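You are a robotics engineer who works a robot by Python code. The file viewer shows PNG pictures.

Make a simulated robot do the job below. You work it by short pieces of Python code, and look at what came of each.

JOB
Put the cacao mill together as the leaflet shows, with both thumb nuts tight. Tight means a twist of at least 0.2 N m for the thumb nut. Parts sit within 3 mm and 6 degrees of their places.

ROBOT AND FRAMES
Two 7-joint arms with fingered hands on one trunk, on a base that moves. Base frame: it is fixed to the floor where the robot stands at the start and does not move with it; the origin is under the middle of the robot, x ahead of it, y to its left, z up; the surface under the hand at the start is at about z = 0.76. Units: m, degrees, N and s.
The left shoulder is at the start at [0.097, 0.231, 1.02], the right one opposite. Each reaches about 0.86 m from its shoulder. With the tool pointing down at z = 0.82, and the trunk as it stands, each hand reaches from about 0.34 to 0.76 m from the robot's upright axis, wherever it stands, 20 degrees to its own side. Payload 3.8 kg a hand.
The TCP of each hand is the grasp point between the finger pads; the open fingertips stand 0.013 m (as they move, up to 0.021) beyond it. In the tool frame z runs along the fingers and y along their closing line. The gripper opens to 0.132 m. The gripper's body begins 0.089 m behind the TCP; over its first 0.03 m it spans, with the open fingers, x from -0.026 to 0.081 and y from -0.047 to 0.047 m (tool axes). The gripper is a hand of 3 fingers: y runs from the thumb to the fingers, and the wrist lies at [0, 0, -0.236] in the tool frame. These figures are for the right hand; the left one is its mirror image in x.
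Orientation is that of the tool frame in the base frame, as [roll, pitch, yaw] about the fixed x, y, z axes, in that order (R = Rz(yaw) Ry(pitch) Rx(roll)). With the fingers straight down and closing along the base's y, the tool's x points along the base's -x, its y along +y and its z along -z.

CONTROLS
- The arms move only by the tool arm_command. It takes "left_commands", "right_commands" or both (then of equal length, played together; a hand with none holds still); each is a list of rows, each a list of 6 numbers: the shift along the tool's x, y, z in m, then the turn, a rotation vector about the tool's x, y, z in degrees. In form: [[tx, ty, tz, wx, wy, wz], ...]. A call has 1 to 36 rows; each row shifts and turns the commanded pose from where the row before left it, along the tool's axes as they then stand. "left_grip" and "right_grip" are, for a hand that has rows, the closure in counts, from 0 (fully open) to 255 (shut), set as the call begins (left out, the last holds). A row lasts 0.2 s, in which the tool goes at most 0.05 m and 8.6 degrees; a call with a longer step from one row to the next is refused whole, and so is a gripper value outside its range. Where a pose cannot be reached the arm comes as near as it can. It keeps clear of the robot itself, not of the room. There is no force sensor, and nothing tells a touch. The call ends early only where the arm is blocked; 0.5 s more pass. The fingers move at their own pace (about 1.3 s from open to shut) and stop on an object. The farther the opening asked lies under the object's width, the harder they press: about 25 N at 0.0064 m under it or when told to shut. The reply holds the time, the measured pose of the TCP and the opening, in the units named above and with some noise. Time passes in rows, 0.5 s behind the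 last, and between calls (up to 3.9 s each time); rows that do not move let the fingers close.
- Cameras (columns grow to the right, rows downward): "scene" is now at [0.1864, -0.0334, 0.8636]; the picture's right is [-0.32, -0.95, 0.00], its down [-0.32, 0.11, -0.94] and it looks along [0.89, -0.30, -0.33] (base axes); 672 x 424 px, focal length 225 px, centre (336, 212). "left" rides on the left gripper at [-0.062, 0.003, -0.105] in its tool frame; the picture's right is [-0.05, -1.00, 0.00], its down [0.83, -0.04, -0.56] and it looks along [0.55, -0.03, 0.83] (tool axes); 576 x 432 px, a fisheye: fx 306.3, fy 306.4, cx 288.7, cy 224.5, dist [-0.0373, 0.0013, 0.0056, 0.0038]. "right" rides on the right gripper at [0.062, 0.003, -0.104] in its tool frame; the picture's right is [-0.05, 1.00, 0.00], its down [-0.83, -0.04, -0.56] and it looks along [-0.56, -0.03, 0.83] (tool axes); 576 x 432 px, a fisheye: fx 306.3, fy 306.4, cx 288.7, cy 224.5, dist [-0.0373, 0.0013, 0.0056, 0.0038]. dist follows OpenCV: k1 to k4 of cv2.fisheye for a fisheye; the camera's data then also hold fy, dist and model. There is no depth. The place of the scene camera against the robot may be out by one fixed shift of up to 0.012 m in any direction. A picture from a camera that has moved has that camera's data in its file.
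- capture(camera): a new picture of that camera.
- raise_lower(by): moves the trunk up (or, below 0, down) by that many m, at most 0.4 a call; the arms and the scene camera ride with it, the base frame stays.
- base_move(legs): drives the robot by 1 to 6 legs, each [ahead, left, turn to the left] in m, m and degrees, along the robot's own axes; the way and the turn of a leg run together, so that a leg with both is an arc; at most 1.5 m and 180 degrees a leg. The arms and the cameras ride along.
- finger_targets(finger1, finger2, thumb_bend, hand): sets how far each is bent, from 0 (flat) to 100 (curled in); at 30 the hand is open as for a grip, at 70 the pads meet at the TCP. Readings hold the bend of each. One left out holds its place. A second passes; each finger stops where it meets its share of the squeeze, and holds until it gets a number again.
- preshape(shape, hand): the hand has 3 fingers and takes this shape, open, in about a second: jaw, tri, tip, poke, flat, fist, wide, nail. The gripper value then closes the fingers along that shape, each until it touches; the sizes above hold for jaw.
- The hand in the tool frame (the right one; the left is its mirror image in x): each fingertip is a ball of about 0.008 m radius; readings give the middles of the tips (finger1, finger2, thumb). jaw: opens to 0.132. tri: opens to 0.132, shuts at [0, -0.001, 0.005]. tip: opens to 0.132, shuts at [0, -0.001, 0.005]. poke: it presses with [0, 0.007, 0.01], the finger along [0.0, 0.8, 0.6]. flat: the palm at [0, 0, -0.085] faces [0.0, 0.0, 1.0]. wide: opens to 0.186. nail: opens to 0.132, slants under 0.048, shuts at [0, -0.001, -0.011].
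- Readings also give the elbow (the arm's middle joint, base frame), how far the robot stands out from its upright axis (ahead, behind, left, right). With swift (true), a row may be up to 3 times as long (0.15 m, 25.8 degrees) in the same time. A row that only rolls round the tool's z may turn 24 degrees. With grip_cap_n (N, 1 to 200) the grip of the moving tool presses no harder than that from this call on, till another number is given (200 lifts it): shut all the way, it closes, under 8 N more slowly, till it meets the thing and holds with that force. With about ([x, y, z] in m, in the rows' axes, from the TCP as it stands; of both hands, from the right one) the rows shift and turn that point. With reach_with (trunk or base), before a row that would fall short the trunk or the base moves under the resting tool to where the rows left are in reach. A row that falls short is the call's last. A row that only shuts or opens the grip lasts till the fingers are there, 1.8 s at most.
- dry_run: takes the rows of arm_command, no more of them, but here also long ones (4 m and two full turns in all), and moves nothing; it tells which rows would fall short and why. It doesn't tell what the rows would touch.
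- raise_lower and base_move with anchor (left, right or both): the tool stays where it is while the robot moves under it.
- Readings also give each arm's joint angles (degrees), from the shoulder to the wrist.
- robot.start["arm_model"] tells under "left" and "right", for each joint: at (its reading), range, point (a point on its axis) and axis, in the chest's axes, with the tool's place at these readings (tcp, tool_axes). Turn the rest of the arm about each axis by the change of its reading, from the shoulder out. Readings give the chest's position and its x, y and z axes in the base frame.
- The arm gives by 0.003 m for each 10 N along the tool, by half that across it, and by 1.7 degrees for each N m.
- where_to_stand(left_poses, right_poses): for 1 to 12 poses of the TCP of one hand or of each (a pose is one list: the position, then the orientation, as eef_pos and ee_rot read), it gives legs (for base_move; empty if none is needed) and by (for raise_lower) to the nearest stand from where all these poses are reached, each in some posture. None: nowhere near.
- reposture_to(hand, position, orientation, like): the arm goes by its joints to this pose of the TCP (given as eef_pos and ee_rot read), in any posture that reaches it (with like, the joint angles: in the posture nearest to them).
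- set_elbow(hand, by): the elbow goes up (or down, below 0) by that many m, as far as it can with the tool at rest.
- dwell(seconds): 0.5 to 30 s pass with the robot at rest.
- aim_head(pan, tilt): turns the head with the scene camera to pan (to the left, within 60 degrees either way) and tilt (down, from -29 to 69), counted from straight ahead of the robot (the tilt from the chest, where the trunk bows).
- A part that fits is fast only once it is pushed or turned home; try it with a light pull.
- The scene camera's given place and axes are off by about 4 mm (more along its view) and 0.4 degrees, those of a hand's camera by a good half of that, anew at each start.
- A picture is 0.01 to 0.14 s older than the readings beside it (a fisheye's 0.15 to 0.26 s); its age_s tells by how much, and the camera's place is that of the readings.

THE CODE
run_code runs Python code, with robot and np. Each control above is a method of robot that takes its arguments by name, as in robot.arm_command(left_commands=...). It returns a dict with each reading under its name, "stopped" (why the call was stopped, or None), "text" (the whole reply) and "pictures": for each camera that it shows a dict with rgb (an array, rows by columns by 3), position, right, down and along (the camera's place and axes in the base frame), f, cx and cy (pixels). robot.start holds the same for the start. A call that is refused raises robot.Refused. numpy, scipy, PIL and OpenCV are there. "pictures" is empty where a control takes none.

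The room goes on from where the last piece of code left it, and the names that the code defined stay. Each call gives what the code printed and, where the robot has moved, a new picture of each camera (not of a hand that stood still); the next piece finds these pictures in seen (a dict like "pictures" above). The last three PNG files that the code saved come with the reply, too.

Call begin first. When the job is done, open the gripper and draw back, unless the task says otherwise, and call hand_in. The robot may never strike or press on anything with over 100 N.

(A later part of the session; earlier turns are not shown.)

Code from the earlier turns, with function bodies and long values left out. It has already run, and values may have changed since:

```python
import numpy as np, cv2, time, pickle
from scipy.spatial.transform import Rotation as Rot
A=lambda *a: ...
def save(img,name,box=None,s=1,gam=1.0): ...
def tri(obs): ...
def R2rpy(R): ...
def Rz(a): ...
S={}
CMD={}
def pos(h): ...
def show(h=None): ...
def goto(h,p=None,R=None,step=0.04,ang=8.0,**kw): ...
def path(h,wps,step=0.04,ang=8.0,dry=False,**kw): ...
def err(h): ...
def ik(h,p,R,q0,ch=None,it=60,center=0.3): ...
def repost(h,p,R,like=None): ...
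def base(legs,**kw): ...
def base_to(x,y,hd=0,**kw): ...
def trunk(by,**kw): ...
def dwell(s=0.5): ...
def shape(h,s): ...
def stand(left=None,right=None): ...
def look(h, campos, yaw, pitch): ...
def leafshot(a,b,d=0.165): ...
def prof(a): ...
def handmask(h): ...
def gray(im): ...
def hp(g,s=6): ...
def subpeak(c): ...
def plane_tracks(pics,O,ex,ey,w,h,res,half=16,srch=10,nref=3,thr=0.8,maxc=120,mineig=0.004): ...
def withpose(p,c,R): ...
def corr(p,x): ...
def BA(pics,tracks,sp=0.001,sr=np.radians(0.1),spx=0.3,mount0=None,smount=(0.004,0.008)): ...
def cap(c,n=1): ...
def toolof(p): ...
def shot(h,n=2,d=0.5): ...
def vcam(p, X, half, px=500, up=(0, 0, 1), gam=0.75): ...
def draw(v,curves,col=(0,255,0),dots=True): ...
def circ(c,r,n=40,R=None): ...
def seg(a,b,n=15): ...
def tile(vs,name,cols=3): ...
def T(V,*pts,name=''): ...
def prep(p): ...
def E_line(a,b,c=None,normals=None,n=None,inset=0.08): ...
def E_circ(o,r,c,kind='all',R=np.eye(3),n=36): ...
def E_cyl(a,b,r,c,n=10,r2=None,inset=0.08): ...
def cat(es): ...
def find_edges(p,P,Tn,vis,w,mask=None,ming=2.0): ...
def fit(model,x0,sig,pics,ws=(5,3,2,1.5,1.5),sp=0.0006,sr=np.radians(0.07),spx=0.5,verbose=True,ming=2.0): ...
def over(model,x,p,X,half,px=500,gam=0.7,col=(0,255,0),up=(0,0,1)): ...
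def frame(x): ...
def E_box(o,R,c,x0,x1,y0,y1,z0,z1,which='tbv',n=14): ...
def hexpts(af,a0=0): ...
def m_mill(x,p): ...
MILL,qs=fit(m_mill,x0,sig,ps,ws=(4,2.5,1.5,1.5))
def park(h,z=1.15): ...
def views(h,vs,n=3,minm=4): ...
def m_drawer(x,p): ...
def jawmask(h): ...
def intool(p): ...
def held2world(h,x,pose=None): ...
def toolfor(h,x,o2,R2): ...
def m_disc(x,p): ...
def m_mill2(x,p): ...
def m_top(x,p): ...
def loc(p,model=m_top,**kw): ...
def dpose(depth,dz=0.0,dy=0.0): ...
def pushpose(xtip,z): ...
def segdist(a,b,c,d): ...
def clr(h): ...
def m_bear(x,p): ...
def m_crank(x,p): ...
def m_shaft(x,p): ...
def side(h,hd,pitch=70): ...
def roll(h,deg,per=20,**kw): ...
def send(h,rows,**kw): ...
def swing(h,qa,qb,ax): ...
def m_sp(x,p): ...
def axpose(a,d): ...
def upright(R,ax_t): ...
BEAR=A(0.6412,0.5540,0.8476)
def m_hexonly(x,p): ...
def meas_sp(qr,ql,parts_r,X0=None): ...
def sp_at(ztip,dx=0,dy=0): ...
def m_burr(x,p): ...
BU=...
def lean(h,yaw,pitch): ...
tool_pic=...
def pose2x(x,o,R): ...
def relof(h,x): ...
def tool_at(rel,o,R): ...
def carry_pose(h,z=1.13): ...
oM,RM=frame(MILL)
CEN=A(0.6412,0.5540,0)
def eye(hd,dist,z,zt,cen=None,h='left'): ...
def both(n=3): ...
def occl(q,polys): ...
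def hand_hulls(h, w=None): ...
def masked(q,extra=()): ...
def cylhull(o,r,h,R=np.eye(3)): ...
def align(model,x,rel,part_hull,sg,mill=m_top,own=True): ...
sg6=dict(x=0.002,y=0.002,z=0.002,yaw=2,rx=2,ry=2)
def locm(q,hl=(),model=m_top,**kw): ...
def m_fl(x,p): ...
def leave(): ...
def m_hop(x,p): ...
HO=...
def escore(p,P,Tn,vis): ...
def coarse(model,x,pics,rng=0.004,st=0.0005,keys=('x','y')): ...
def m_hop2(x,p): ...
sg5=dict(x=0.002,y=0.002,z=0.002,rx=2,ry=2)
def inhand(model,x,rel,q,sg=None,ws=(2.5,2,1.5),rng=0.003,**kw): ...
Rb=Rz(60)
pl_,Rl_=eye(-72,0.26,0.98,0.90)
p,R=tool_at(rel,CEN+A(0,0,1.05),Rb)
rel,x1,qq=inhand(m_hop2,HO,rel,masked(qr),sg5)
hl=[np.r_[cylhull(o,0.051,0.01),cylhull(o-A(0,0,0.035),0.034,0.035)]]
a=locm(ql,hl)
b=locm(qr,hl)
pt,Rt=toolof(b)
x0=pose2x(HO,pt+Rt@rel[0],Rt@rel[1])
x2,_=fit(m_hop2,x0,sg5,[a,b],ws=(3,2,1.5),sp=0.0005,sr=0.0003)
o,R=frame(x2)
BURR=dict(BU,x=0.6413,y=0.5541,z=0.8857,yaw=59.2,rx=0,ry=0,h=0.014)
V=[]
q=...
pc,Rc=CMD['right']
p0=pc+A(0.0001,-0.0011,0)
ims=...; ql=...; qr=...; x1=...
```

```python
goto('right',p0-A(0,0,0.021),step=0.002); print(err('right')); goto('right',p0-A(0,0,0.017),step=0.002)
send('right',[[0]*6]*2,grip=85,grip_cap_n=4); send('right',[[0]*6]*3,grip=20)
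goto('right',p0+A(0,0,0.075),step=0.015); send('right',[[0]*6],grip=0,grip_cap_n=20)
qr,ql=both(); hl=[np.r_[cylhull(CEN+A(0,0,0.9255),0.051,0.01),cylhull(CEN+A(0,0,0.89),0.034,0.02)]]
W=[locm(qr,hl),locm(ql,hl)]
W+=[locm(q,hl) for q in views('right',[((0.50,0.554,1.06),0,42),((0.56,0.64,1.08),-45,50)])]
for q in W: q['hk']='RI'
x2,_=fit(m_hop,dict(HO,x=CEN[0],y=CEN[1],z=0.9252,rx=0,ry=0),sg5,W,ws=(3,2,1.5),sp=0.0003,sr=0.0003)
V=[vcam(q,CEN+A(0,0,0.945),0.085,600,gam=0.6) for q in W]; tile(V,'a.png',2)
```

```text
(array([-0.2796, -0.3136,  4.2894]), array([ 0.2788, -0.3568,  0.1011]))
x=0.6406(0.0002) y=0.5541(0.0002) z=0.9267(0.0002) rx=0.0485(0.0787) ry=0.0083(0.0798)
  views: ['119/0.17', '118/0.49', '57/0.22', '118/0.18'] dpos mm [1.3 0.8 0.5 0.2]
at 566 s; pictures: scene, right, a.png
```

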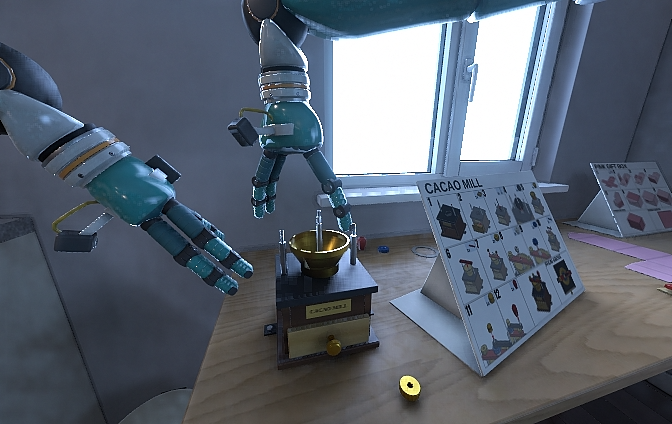

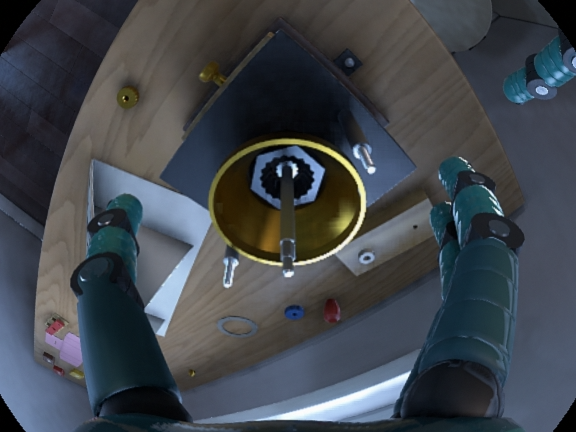

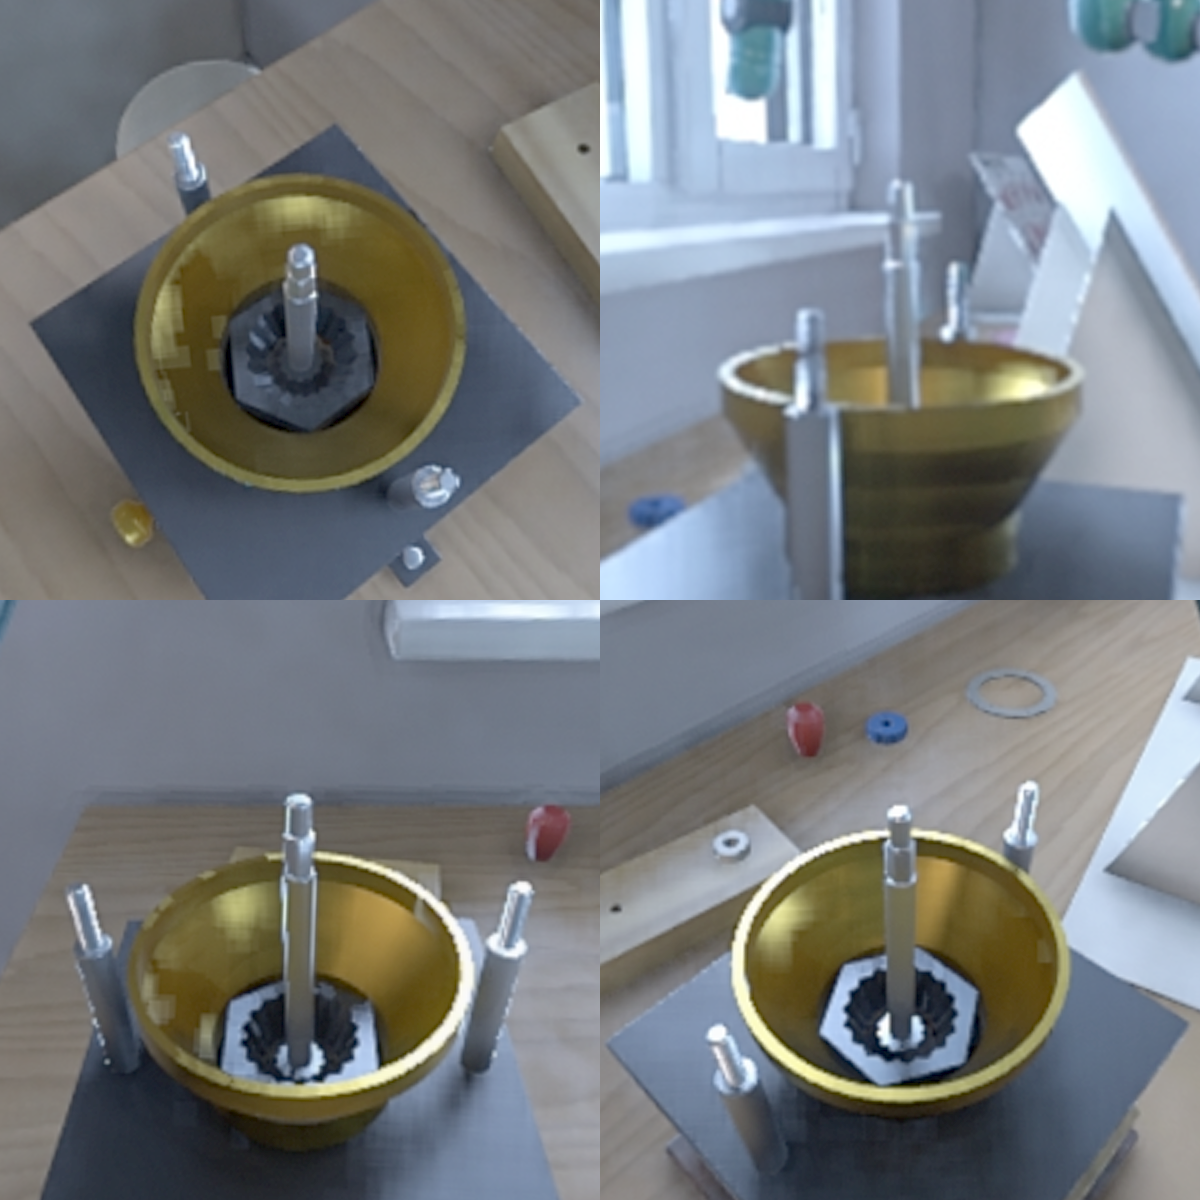

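```python
def T(V,*pts,name='',cols=3):
    px=V[0]['rgb'].shape[1]; ob=[]
    for u,v in pts:
        i=int(u//px)+cols*int(v//px); ob.append((V[i],u%px,v%px))
    X,e=tri(ob); print(name,X,e); return X
T(V,(179,141),(810,313),(77,890),(717,1033),name='stud L',cols=2)
T(V,(956,265),(521,889),(1028,788),(448,477),name='stud R',cols=2)
T(V,(301,254),(901,183),(298,801),(899,814),name='spindle top',cols=2)
T(V,(813,411),(93,944),(735,1077),name='shoulder L',cols=2)
T(V,(901,263),(299,872),(901,877),name='spindle shoulder',cols=2)
leave(); base_to(0.0,-0.08,0)
RV=views('right',[((0.37,-0.30,0.97),0,55),((0.40,-0.30,0.86),-5,35),((0.46,-0.44,0.97),70,55)]); print(clr('right'))
for q in RV: masked(q)
V=[vcam(q,(0.49,-0.295,0.775),0.095,600,gam=0.6) for q in RV]; tile(V,'a.png')
```

```text
stud L [0.642  0.6158 0.9491] [[-1.2, -1.2], [0.4, 1.8], [1.8, -1.9], [0.6, 1.1]]
stud R [0.6409 0.4924 0.9493] [[-0.4, 1.3], [-0.5, -1.5], [0.1, -0.9], [-1.5, 1.4]]
spindle top [0.6411 0.5544 0.9775] [[-2.2, 0.6], [-1.1, 1.3], [0.5, -0.9], [0.2, -1.3]]
shoulder L [0.6418 0.6161 0.9277] [[-0.9, -0.9], [0.3, 0.5], [0.2, 0.6]]
spindle shoulder [0.6406 0.5544 0.9554] [[0.6, 0.6], [-0.3, -0.1], [-0.3, -0.7]]
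ERR (0.4, -0.3, 0.86) (array([0.8491, 3.1036, 4.041 ]), array([ 0.6323, -0.2561,  0.2543]))
[np.float64(0.703), np.float64(0.435), np.float64(0.355)]
at 591 s; pictures: scene, right, left, a.png
```

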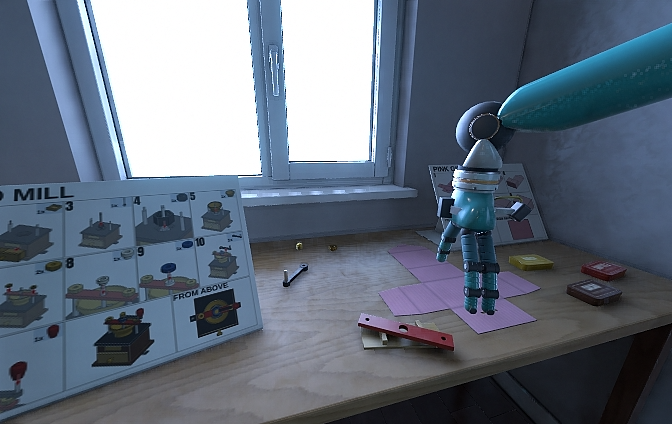

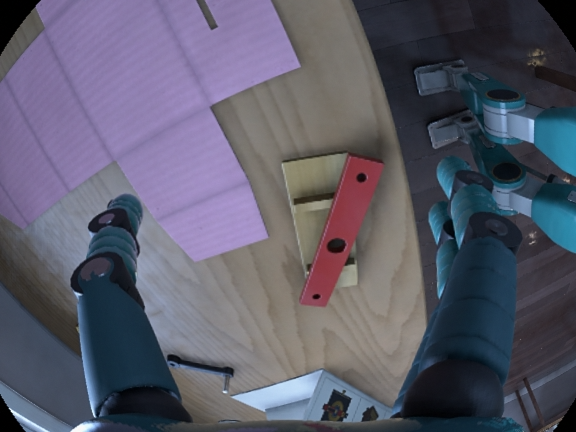

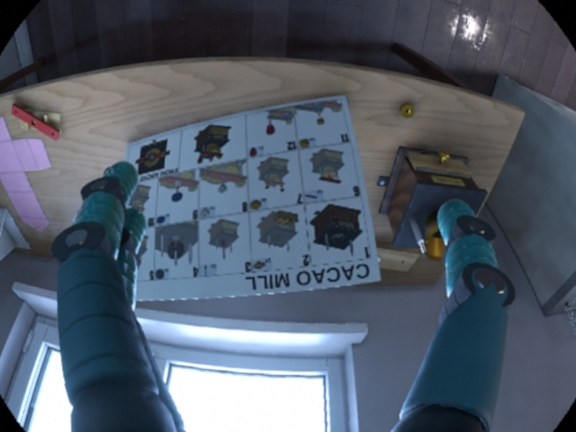

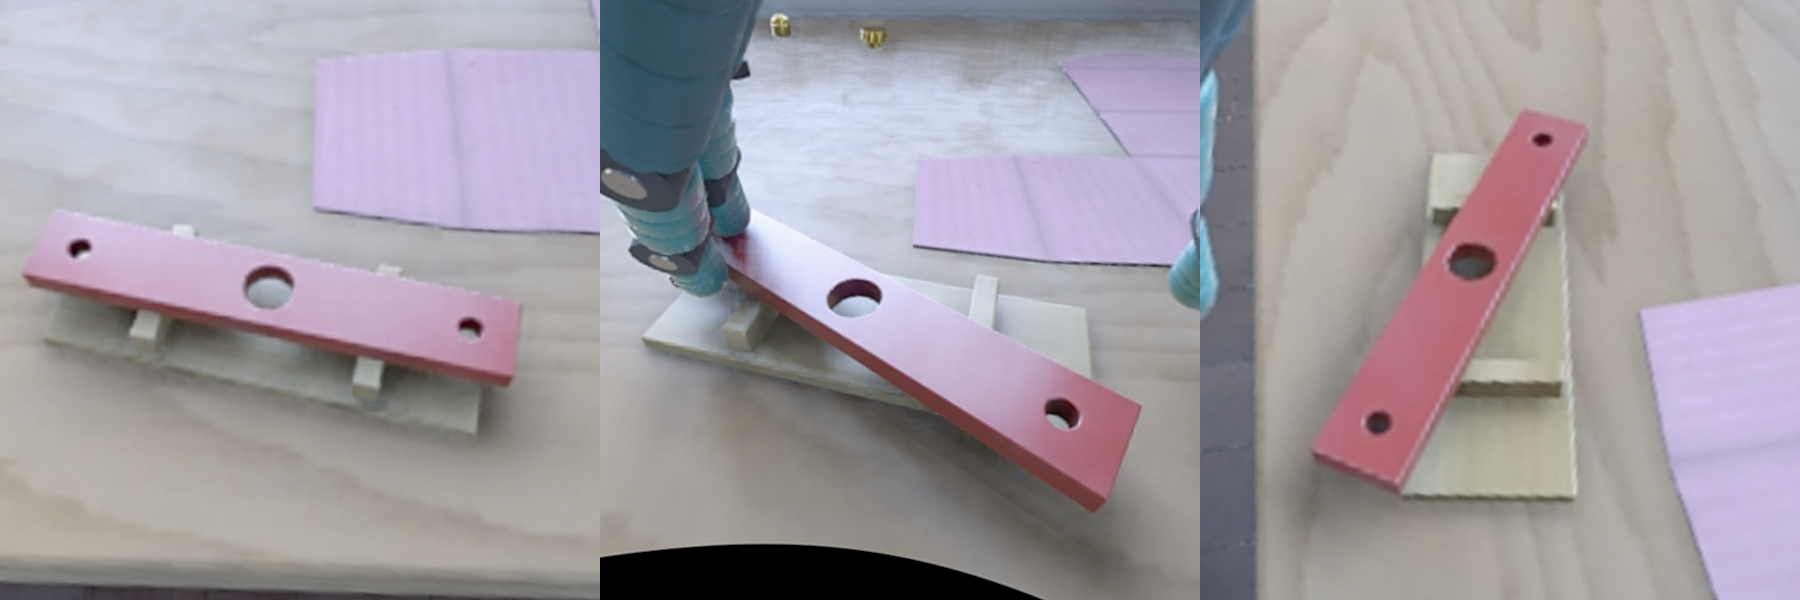

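```python
def views(h,vs,n=3,minm=4,zmin=0.83):
    out=[]
    for c,y,pt in vs:
        p,R=look(h,c,y,pt)
        q,e,m,el=ik(h,p,R,S[h+'_joint angles'])
        low=min((p+R@np.array(t))[2] for t in S[h+'_fingertips'])-0.01
        if e>0.001 or m<minm or low<zmin: print('skip',c,p,round(e,4),round(m),round(low,3)); continue
        goto(h,p,R); s=masked(shot(h,n)); out.append(s)
        e=err(h)
        if np.abs(e[0]).max()>4: print('ERR',c,e)
    return out
RV=[RV[2]]+views('right',[((0.40,-0.25,0.96),-20,55),((0.38,-0.33,0.93),15,42)])
V=[vcam(q,(0.48,-0.295,0.78),0.095,600,gam=0.6) for q in RV]; tile(V,'a.png')
```

```text
skip (0.38, -0.33, 0.93) [ 0.4635 -0.3107  0.8444] 0.0 28 0.826
at 594 s; pictures: scene, right, a.png
```

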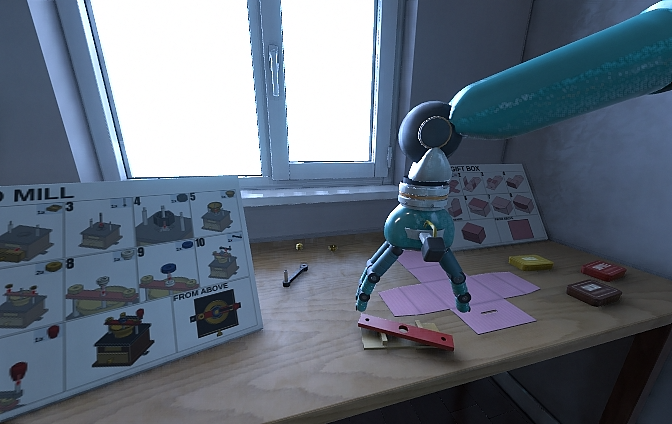

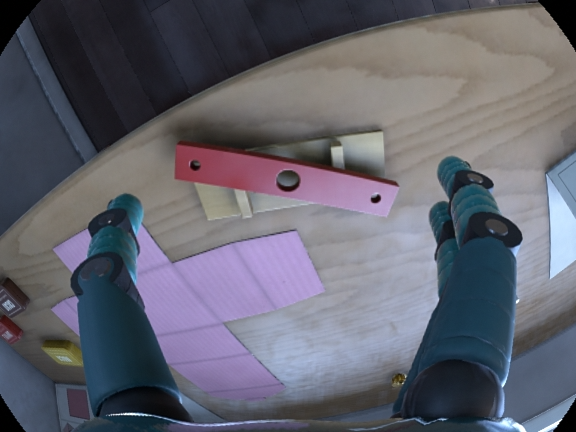

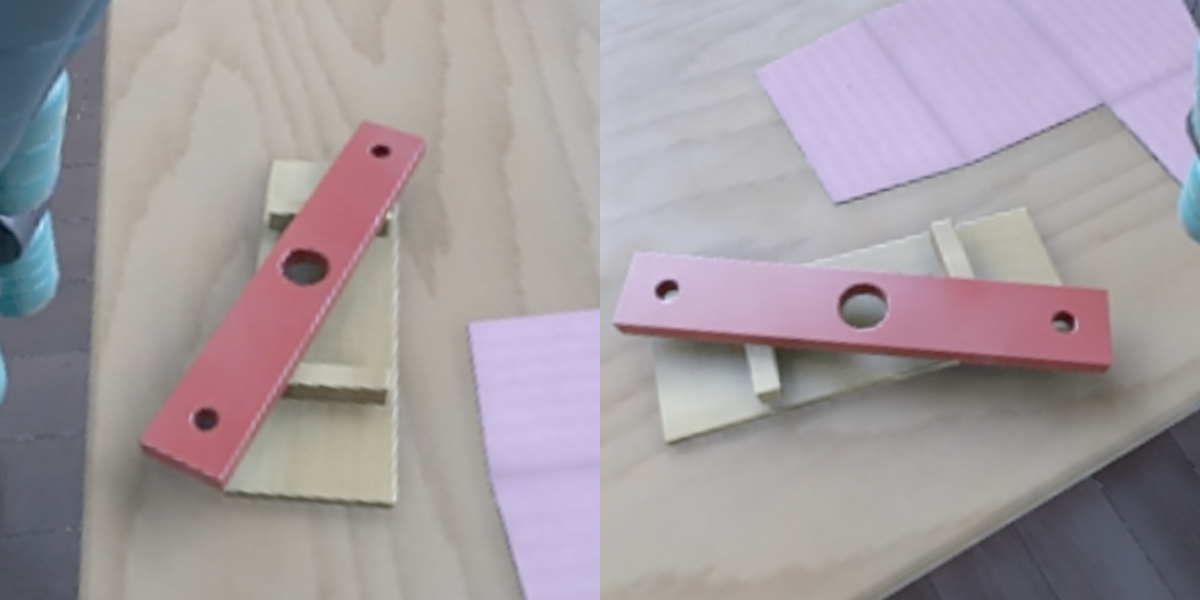

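```python
h1=T(V,(381,150),(667,290),name='hole L'); h0=T(V,(305,267),(863,305),name='hole C'); h2=T(V,(205,419),(1063,321),name='hole R')
T(V,(363,121),(613,323),name='c');T(V,(425,140),(635,252),name='c')
def m_br(x,p):
    c=p['position']; o,R=frame(x); W=lambda *a:o+R@A(*a)
    es=E_box(o,R,c,-x['w'],x['w'],-x['L'],x['L'],-x['t'],0,'tb',n=20)
    k=p.get('holes','CLR')
    if 'C' in k: es.append(E_circ(o,x['rc'],c,'all',R,24))
    if 'L' in k: es.append(E_circ(W(0,x['hy'],0),x['rh'],c,'all',R,14))
    if 'R' in k: es.append(E_circ(W(0,-x['hy'],0),x['rh'],c,'all',R,14))
    return es
yw=np.degrees(np.arctan2(-(h1-h2)[0],(h1-h2)[1]))
BRG,qs=fit(m_br,dict(x=h0[0],y=h0[1],z=h0[2],yaw=yw,rx=0,ry=0,w=0.013,L=0.077,t=0.008,rc=0.008,hy=0.062,rh=0.0037),dict(x=0.002,y=0.002,z=0.002,yaw=2,rx=1,ry=1,w=0.002,L=0.002,t=0.002,rc=0.001,hy=0.001,rh=0.001),RV,ws=(3,2,1.5))
tile([over(m_br,BRG,q,h0,0.09,600) for q in qs],'a.png')
```

```text
hole L [ 0.5186 -0.2321  0.7823] [[-0.9, 0.8], [-0.9, -1.0]]
hole C [ 0.4832 -0.2835  0.7822] [[-0.1, 0.1], [-0.1, -0.1]]
hole R [ 0.4478 -0.3346  0.7823] [[0.6, -0.3], [0.5, 0.4]]
c [ 0.5158 -0.2137  0.7816] [[0.1, -0.1], [0.1, 0.1]]
c [ 0.5367 -0.228   0.782 ] [[0.2, -0.2], [0.3, 0.3]]
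x=0.4833(0.0005) y=-0.2834(0.0005) z=0.7821(0.0008) yaw=-34.6794(0.0710) rx=-0.0148(0.1219) ry=1.0092(0.3741) w=0.0130(0.0001) L=0.0764(0.0003) t=0.0073(0.0002) rc=0.0078(0.0001) hy=0.0623(0.0003) rh=0.0035(0.0001)
  views: ['170/0.12', '150/0.16'] dpos mm [0.1 0.1]
at 594 s; pictures: a.png
```

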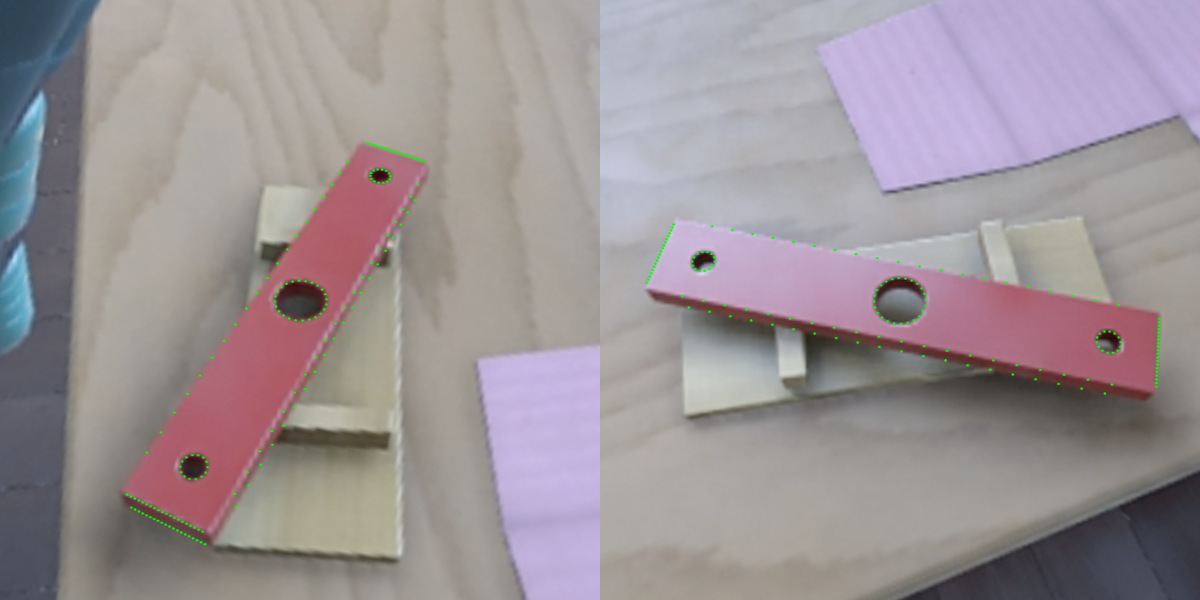

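```python
BRG.update(rx=0,ry=0)
Rg=lean('right',BRG['yaw']+90,0); g=A(BRG['x'],BRG['y'],BRG['z']-0.0035+0.0045)
goto('right',g+A(0,0,0.09),Rg,grip=172,grip_cap_n=12); goto('right',g+A(0,0,0.025),step=0.015)
def recheck(model,x,q,rng=0.004,sg=None):
    qq=tool_pic(q); x1=coarse(model,x,[qq],rng,0.0005); x1,_=fit(model,x1,sg or dict(x=0.002,y=0.002,yaw=2),[qq],ws=(2.5,2,1.5),sp=0); return x1,qq
q=masked(shot('right')); x,qq=recheck(m_br,BRG,q,sg=dict(x=0.002,y=0.002,z=0.002,yaw=2)); print(err('right'))
save(over(m_br,x,qq,g,0.09,600),'a.png')
```

```text
x=0.4832(0.0000) y=-0.2841(0.0000) z=0.7811(0.0001) yaw=-34.5206(0.0515)
  views: ['132/0.33'] dpos mm 
(array([ 0.8864, -0.4934,  0.4244]), array([ 0.2783,  0.0504, -0.1202]))
at 598 s; pictures: scene, right, a.png
```

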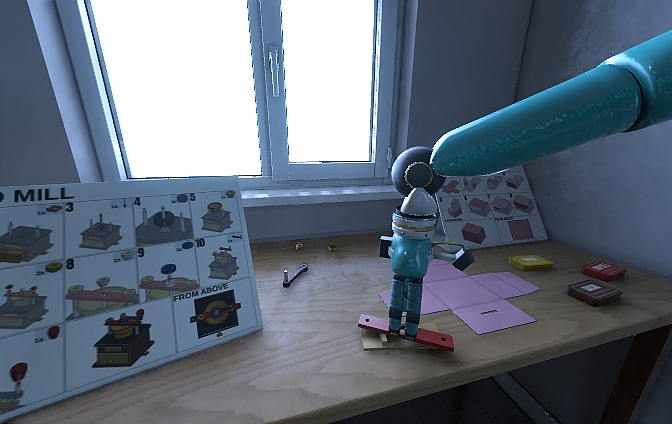

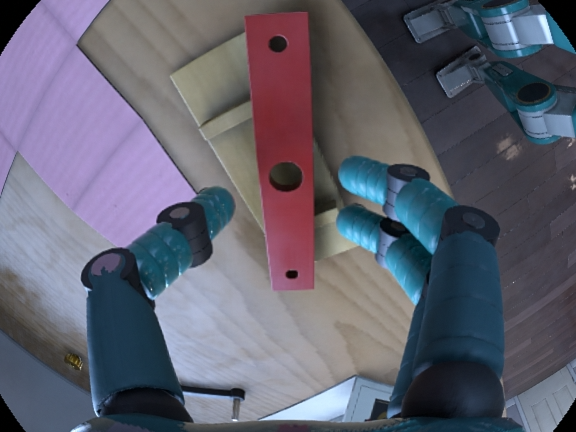

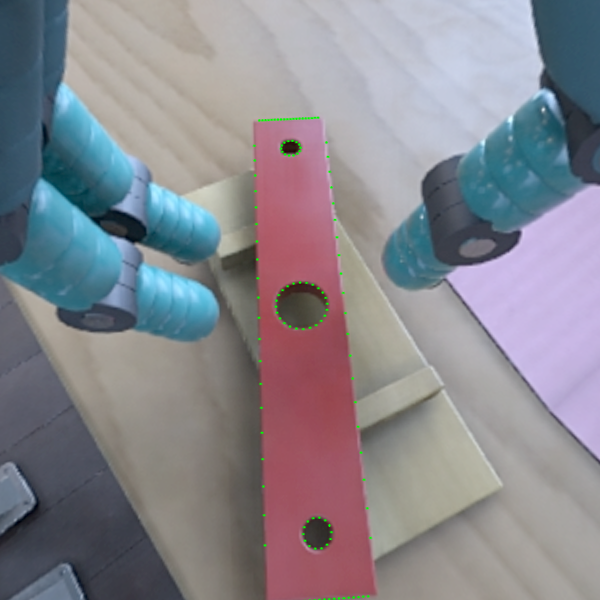

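```python
g=A(x['x'],x['y'],x['z']-0.0035+0.0045); Rg=lean('right',x['yaw']+90,0)
goto('right',g,Rg,step=0.005); print(err('right'))
send('right',[[0]*6]*5,grip=255,grip_cap_n=6); send('right',[[0]*6]*3,grip=255,grip_cap_n=12); print(S['right_width'],S['right_fingertips'])
rel=relof('right',x)
goto('right',g+A(0,0,0.015),step=0.004); goto('right',g+A(0,0,0.06),step=0.015)
q=masked(shot('right')); rel,x1,qq=inhand(m_br,BRG,rel,q,sg6); print(rel[0],S['right_width'])
save(over(m_br,x1,qq,pos('right'),0.09,600),'a.png')
```

```text
(array([0.594 , 1.6769, 1.288 ]), array([ 0.304 , -0.087 ,  0.2208]))
0.0213 [[0.012, 0.0189, 0.0051], [-0.012, 0.0178, 0.0055], [0.0008, -0.0207, 0.004]]
x=0.4833(0.0000) y=-0.2841(0.0000) z=0.8411(0.0001) yaw=-35.1320(0.0465) rx=0.2174(0.0966) ry=-1.2242(0.6825)
  views: ['116/0.32'] dpos mm 
[-0.0001 -0.0001  0.0011] 0.0212
at 605 s; pictures: scene, right, a.png
```

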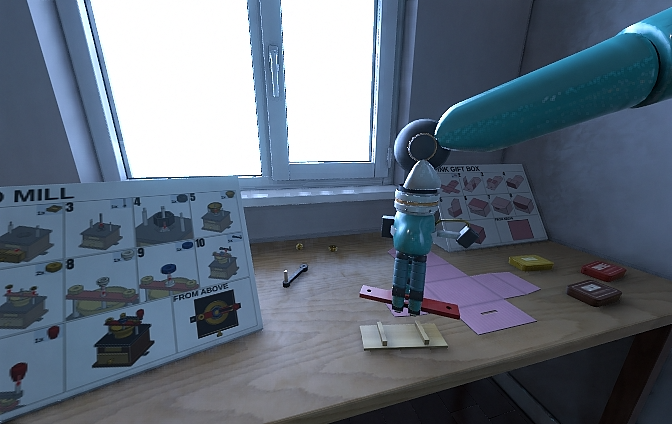

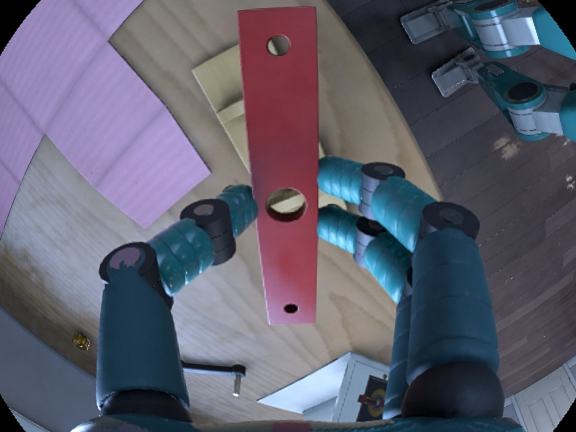

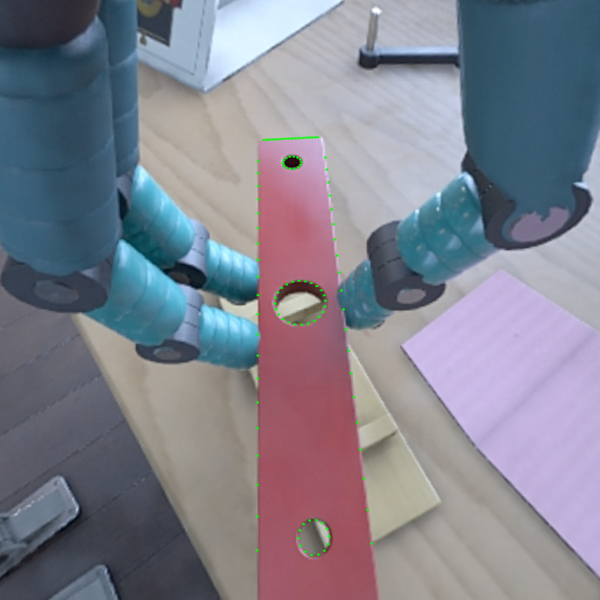

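```python
from scipy.spatial import ConvexHull
def hulleq(P,shrink=0.0012):
    e=ConvexHull(np.array(P)).equations.copy(); e[:,3]+=shrink; return e
def occluded(P,c,eqs):
    occ=np.zeros(len(P),bool); d=P-c
    for e in eqs:
        num=-(e[:,:3]@c+e[:,3]); den=d@e[:,:3].T
        with np.errstate(divide='ignore',invalid='ignore'): t=num[None,:]/den
        t0=np.where(den<0,t,-np.inf).max(1); t1=np.where(den>0,t,np.inf).min(1)
        occ|=(np.maximum(t0,0)<np.minimum(t1,1))
    return occ
HOP=dict(HO,x=0.6408,y=0.5541,z=0.9265,rx=0,ry=0)
STL=A(0.6418,0.6161,0.949); STR=A(0.6406,0.4921,0.949)
FIX=[hulleq(np.r_[cylhull(CEN+A(0,0,0.9265),0.0507,0.01),cylhull(CEN+A(0,0,0.888),0.033,0.016)],0.0025),
     hulleq(oM+np.array([[i*0.077,j*0.077,k] for i in(-1,1) for j in(-1,1) for k in(0,-0.012)])@RM.T)]+[hulleq(cylhull(A(s[0],s[1],0.928),0.0055,0.056),0.002) for s in(STL,STR)]
def m_env(x,p):
    c=p['position']; q=dict(p,nohex=True); es=m_top(x,q); o,R=frame(HOP)
    es+=[E_circ(o,HOP['R'],c,'all',R,60),E_circ(o,HOP['Ri'],c,'all',R,60)]
    P,Tn,vis=cat(es)
    if 'occ_' not in p or len(p['occ_'])!=len(P): p['occ_']=occluded(P,c,FIX+p.get('occl',[]))
    return [(P,Tn,vis&~p['occ_'])]
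def boxhull(x,x0,x1,y0,y1,z0,z1):
    o,R=frame(x); return o+np.array([[i,j,k] for i in(x0,x1) for j in(y0,y1) for k in(z0,z1)])@R.T
def loce(q,hulls=(),verbose=True):
    q=masked(dict(q)); q['occl']=[hulleq(h,-0.001) for h in hulls]; q.pop('occ_',None); m_env(MILL,q)
    a=fit(m_env,MILL,{},[q],ws=(3,2,1.5),verbose=verbose)[1][0]; return a
path('right',[(A(0.45,-0.3,1.0),None),(carry_pose('right',1.14),lean('right',50,0))],step=0.03)
base_to(0.08,0.66,0)
Rb=Rz(np.degrees(np.arctan2(-(STL-STR)[0],(STL-STR)[1]))); MID=(STL+STR)/2*A(1,1,0); print(R2rpy(Rb),MID)
pl_,Rl_=eye(-50,0.21,1.0,0.945,cen=STL+A(0,-0.02,0)); path('left',[(pl_+A(-0.03,0.08,0.14),Rl_),(pl_,Rl_)])
q=masked(shot('right')); rel,x1,qq=inhand(m_br,BRG,rel,q,sg6)
p,R=tool_at(rel,MID+A(0,0,1.0),Rb); path('right',[(A(p[0]-0.05,p[1]-0.02,1.12),R),(p,R)],step=0.025); print(clr('right'),R2rpy(R))
qr,ql=both(); rel,x1,qq=inhand(m_br,BRG,rel,masked(qr),sg6)
a=loce(ql,[boxhull(x1,-0.013,0.013,-0.077,0.077,-0.007,0)]); b=loce(qr,[boxhull(x1,-0.013,0.013,-0.077,0.077,-0.007,0)])
pt,Rt=toolof(b); x0=pose2x(BRG,pt+Rt@rel[0],Rt@rel[1]); print(np.round((frame(x0)[0]-MID)*1000,2),x0['yaw'],x0['rx'],x0['ry'])
V=[]
for q in(b,a):
    v=over(m_br,x0,q,MID+A(0,0,0.965),0.1,700,gam=0.6); P,Tn,vis=cat(m_env(MILL,q)); V.append(draw(v,[P[vis]],(255,255,0)))
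tile(V,'a.png')
```

```text
[ 0.      0.     -0.5545] [0.6412 0.5541 0.    ]
x=0.4965(0.0000) y=0.4019(0.0000) z=1.1379(0.0001) yaw=-41.1671(0.0451) rx=0.2952(0.0946) ry=0.8451(0.6238)
  views: ['120/0.27'] dpos mm 
[np.float64(0.298), np.float64(0.242), np.float64(0.162)] [-179.4583   -0.3051  -89.8874]
x=0.6413(0.0000) y=0.5542(0.0000) z=0.9997(0.0001) yaw=-0.4498(0.0459) rx=0.1756(0.0951) ry=-1.0651(0.6120)
  views: ['118/0.27'] dpos mm 
  views: ['271/0.40'] dpos mm [1.5]
  views: ['90/0.38'] dpos mm [1.5]
[   1.11    0.87 1000.86] -0.45829242330144365 0.1255937263417395 -1.0100194429936096
at 623 s; pictures: scene, right, left, a.png
```

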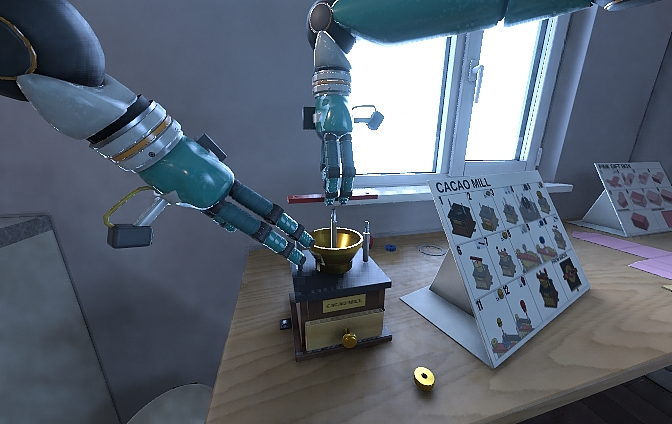

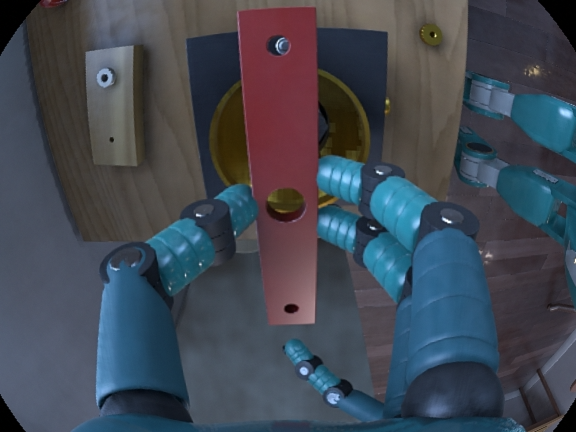

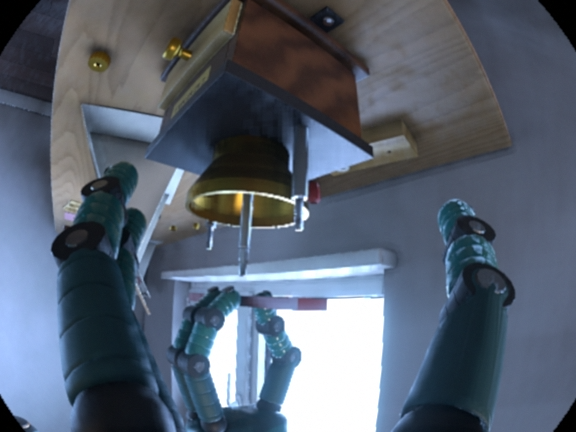

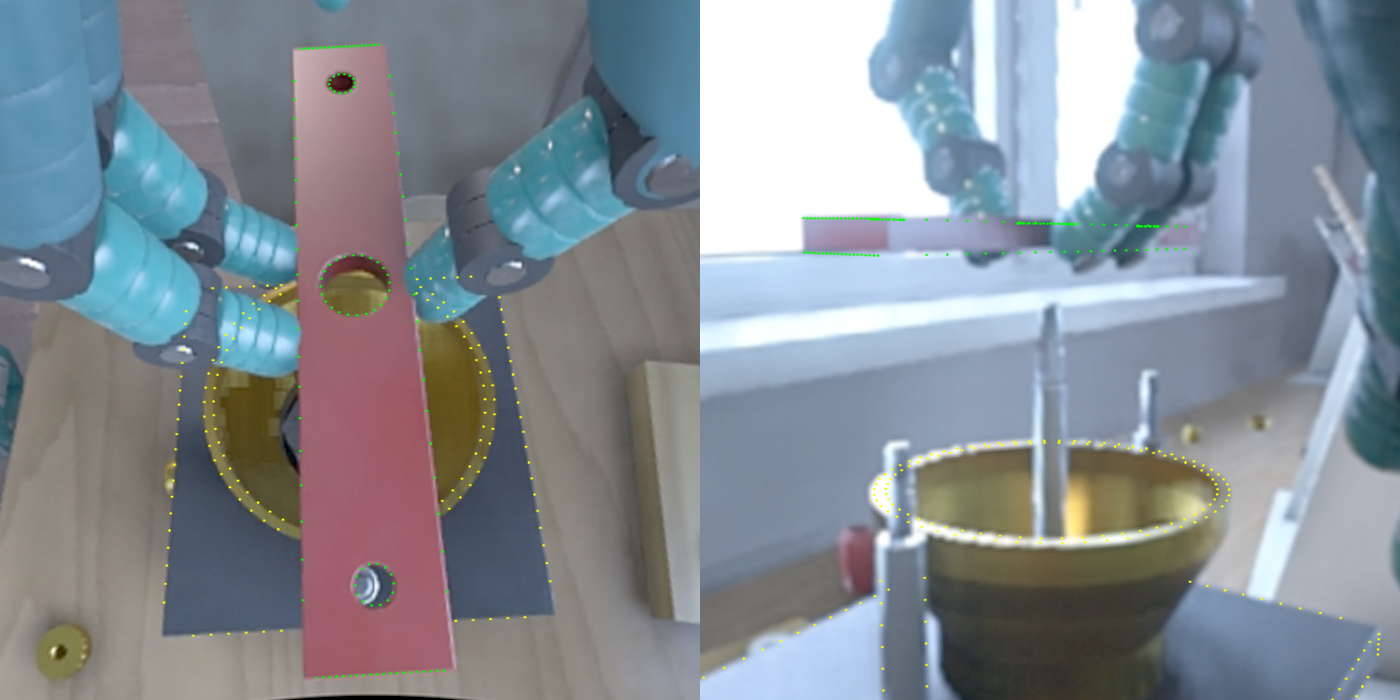

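```python
pc,Rc=CMD['right']; p0=pc+A(-0.0011,-0.0009,-0.0009); goto('right',p0); goto('right',p0-A(0,0,0.041),step=0.006); print(err('right'))
def br_meas():
    qr,ql=both(); r2,x1,qq=inhand(m_br,BRG,rel,masked(qr),sg6,verbose=False,rng=0.0015)
    hl=[boxhull(x1,-0.013,0.013,-0.077,0.077,-0.007,0)]; a=loce(ql,hl); b=loce(qr,hl)
    pt,Rt=toolof(b); x0=pose2x(BRG,pt+Rt@r2[0],Rt@r2[1]); print('own',np.round((frame(x0)[0]-MID)*1000,2),np.round([x0['yaw'],x0['rx'],x0['ry']],2))
    a['holes']='L'; b['holes']='LR'
    x2,_=fit(m_br,x0,sg6,[a,b],ws=(2.5,2,1.5),sp=0.0004,sr=0.0003,verbose=False); o,R=frame(x2)
    print('both',np.round((o-MID)*1000,2),np.round([x2['yaw'],x2['rx'],x2['ry']],2),'L',np.round((o+R[:,1]*0.062-STL)*1000,2),'R',np.round((o-R[:,1]*0.062-STR)*1000,2))
    V=[]
    for q,X,hf in((b,STR,0.015),(b,STL,0.02),(a,STL,0.022)):
        v=over(m_br,x2,q,X+A(0,0,0.005),hf,450,gam=0.6); V.append(draw(v,[circ(X,0.003,12)],(255,255,0)))
    tile(V,'a.png'); return x2,a,b,r2
x2,a,b,rel=br_meas()
```

```text
(array([1.1012, 0.9403, 1.533 ]), array([ 0.0049,  0.1417, -0.1133]))
  views: ['260/0.38'] dpos mm [1.7]
  views: ['87/0.38'] dpos mm [1.]
own [  0.31   0.39 959.41] [-0.44 -0.07 -1.22]
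both [  0.09   0.3  960.35] [-0.42 -0.46 -1.28] L [-0.04  0.3  10.85] R [ 0.22  0.31 11.85]
at 625 s; pictures: scene, right, a.png
```

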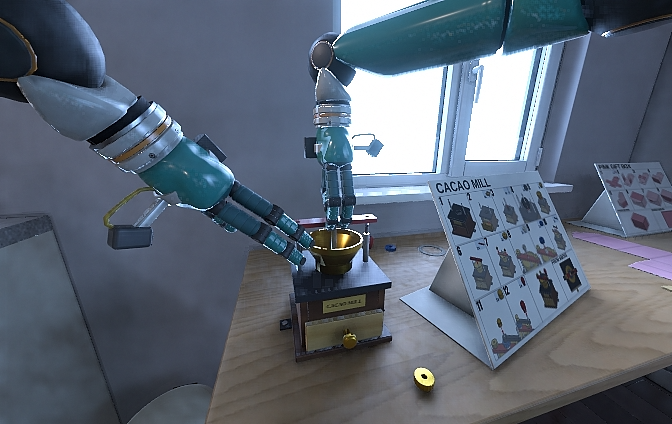

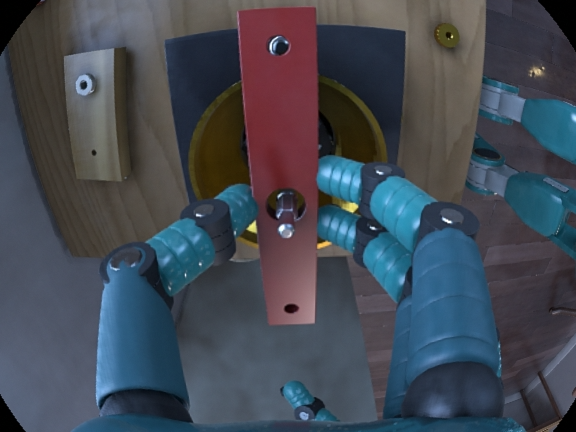

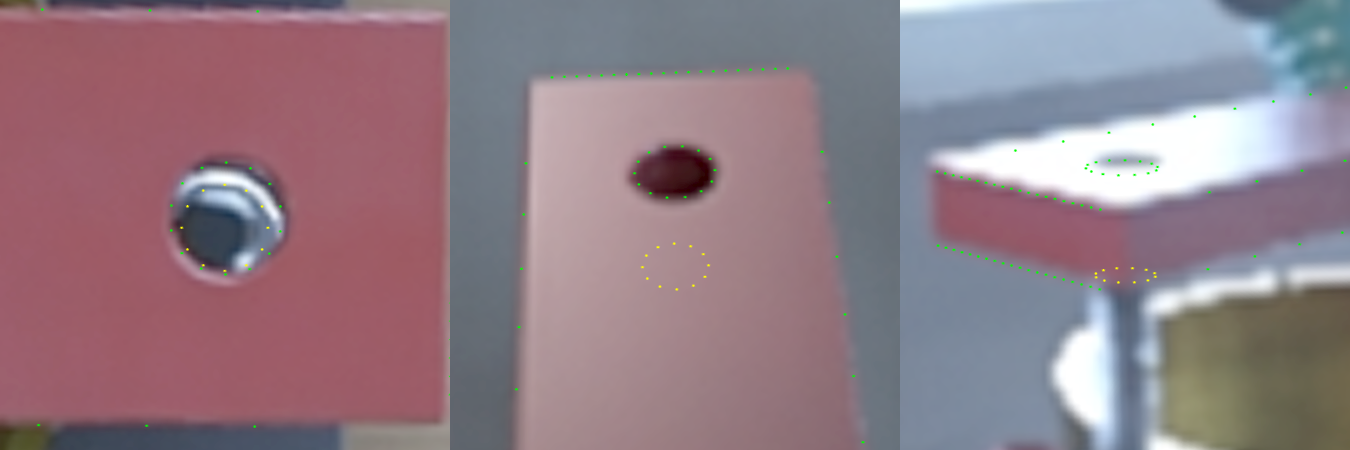

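```python
pc,Rc=CMD['right']; p0=pc+A(-0.0003,0,0); ims=[]
for dz in(0.008,0.016,0.0255):
    goto('right',p0-A(0,0,dz),step=0.002); qr,ql=both(2); e=err('right'); print(dz,e)
    r2,x1,qq=inhand(m_br,BRG,rel,masked(qr),sg6,verbose=False,rng=0.001); print('  in hand',r2[0]*1000,x1['rx'],x1['ry'],x1['yaw'])
    ims+=[vcam(a|{'rgb':ql['rgb']},CEN+A(0,0.01,0.945),0.075,500,gam=0.7)]
    if e[0][2]>3.5 or abs(x1['rx'])>2.5: break
tile(ims,'a.png')
```

```text
0.008 (array([ 0.4679, -0.2675,  0.633 ]), array([-0.0954,  0.2415, -0.014 ]))
  in hand [-0.11   -0.337   1.2186] 0.061144158489175 -1.2757250119002053 -0.44361688462381615
0.016 (array([-1.2327,  1.121 ,  0.133 ]), array([ 0.0048,  0.1417, -0.0133]))
  in hand [-0.0834 -0.3264  1.436 ] 0.2478858711696586 -1.5139385273716564 -0.6052816611682991
0.0255 (array([-0.4468,  0.4558,  1.733 ]), array([ 0.0048,  0.2417, -0.1138]))
  in hand [-0.1345 -0.3981  0.8383] 0.010604199009120874 -1.7418420444409044 -0.477585962932572
at 631 s; pictures: scene, right, a.png
```

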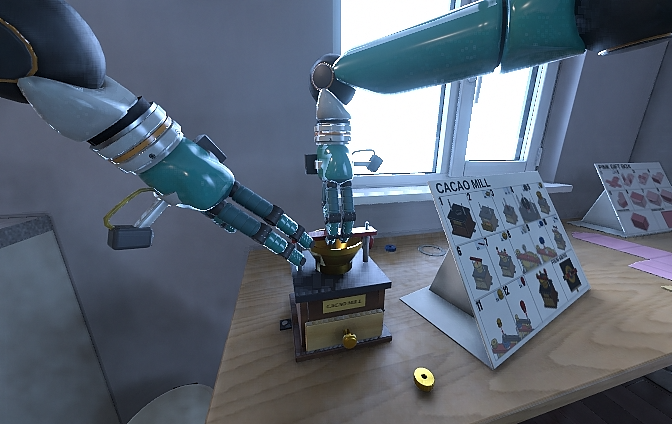

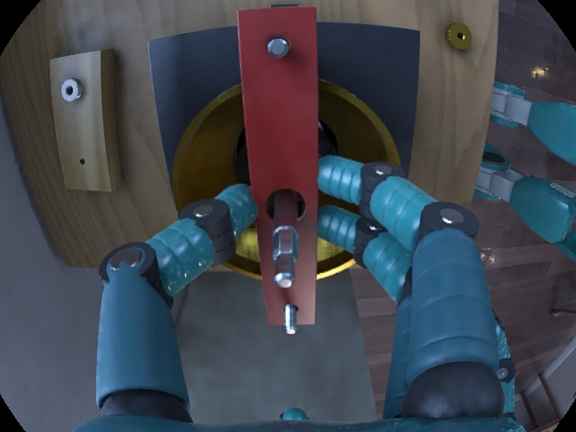

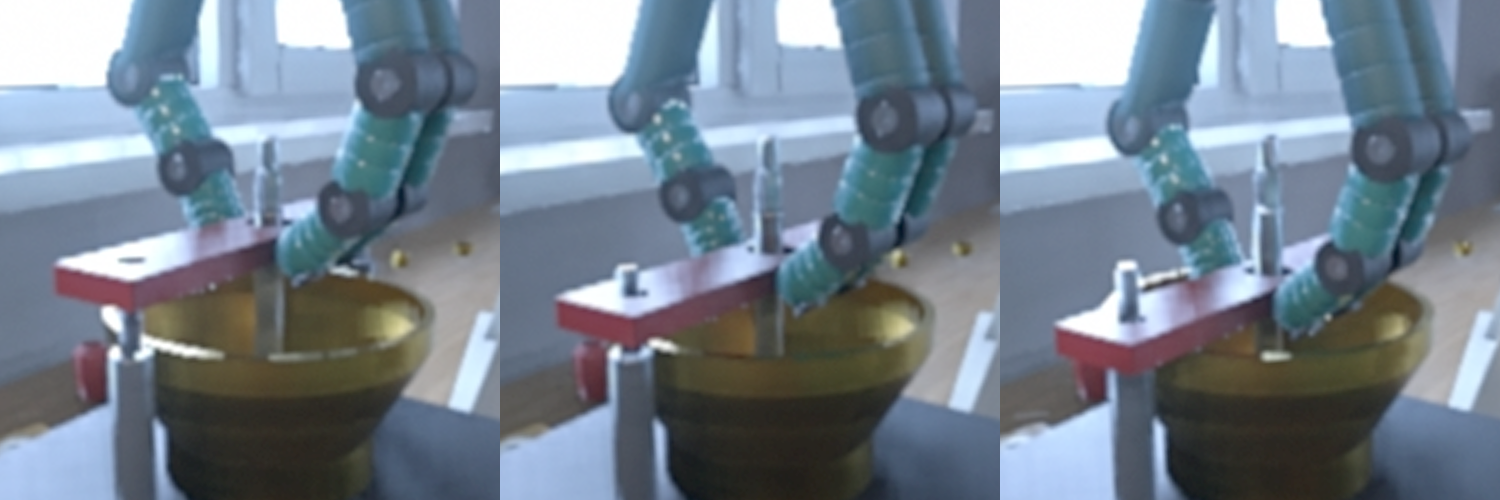

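```python
goto('right',p0-A(0,0,0.0275),step=0.002); print(err('right')); goto('right',p0-A(0,0,0.025),step=0.002)
send('right',[[0]*6]*2,grip=255,grip_cap_n=4); send('right',[[0]*6]*3,grip=185)
goto('right',p0+A(0,0,0.05),step=0.012)
qr,ql=both(); BR0=dict(BRG,x=MID[0],y=MID[1],z=0.935,yaw=-0.55,rx=0,ry=0)
hl=[boxhull(BR0,-0.013,0.013,-0.077,0.077,-0.007,0)]; a=loce(ql,hl); b=loce(qr,hl); a['holes']=''; b['holes']=''
BRI,_=fit(m_br,BR0,sg6,[a,b],ws=(2.5,2,1.5),sp=0.0003,sr=0.0003)
tile([over(m_br,BRI,q,MID+A(0,0,0.935),0.09,600) for q in(a,b)],'a.png')
```

```text
(array([-0.4468,  0.4558,  3.533 ]), array([-0.1952,  0.1413, -0.0136]))
  views: ['234/0.33'] dpos mm [1.2]
  views: ['111/0.38'] dpos mm [1.5]
x=0.6411(0.0003) y=0.5536(0.0003) z=0.9354(0.0002) yaw=-0.1916(0.0843) rx=-0.1382(0.0610) ry=-0.5267(0.2895)
  views: ['114/0.18', '79/0.32'] dpos mm [0.5 0.5]
at 636 s; pictures: scene, right, a.png
```

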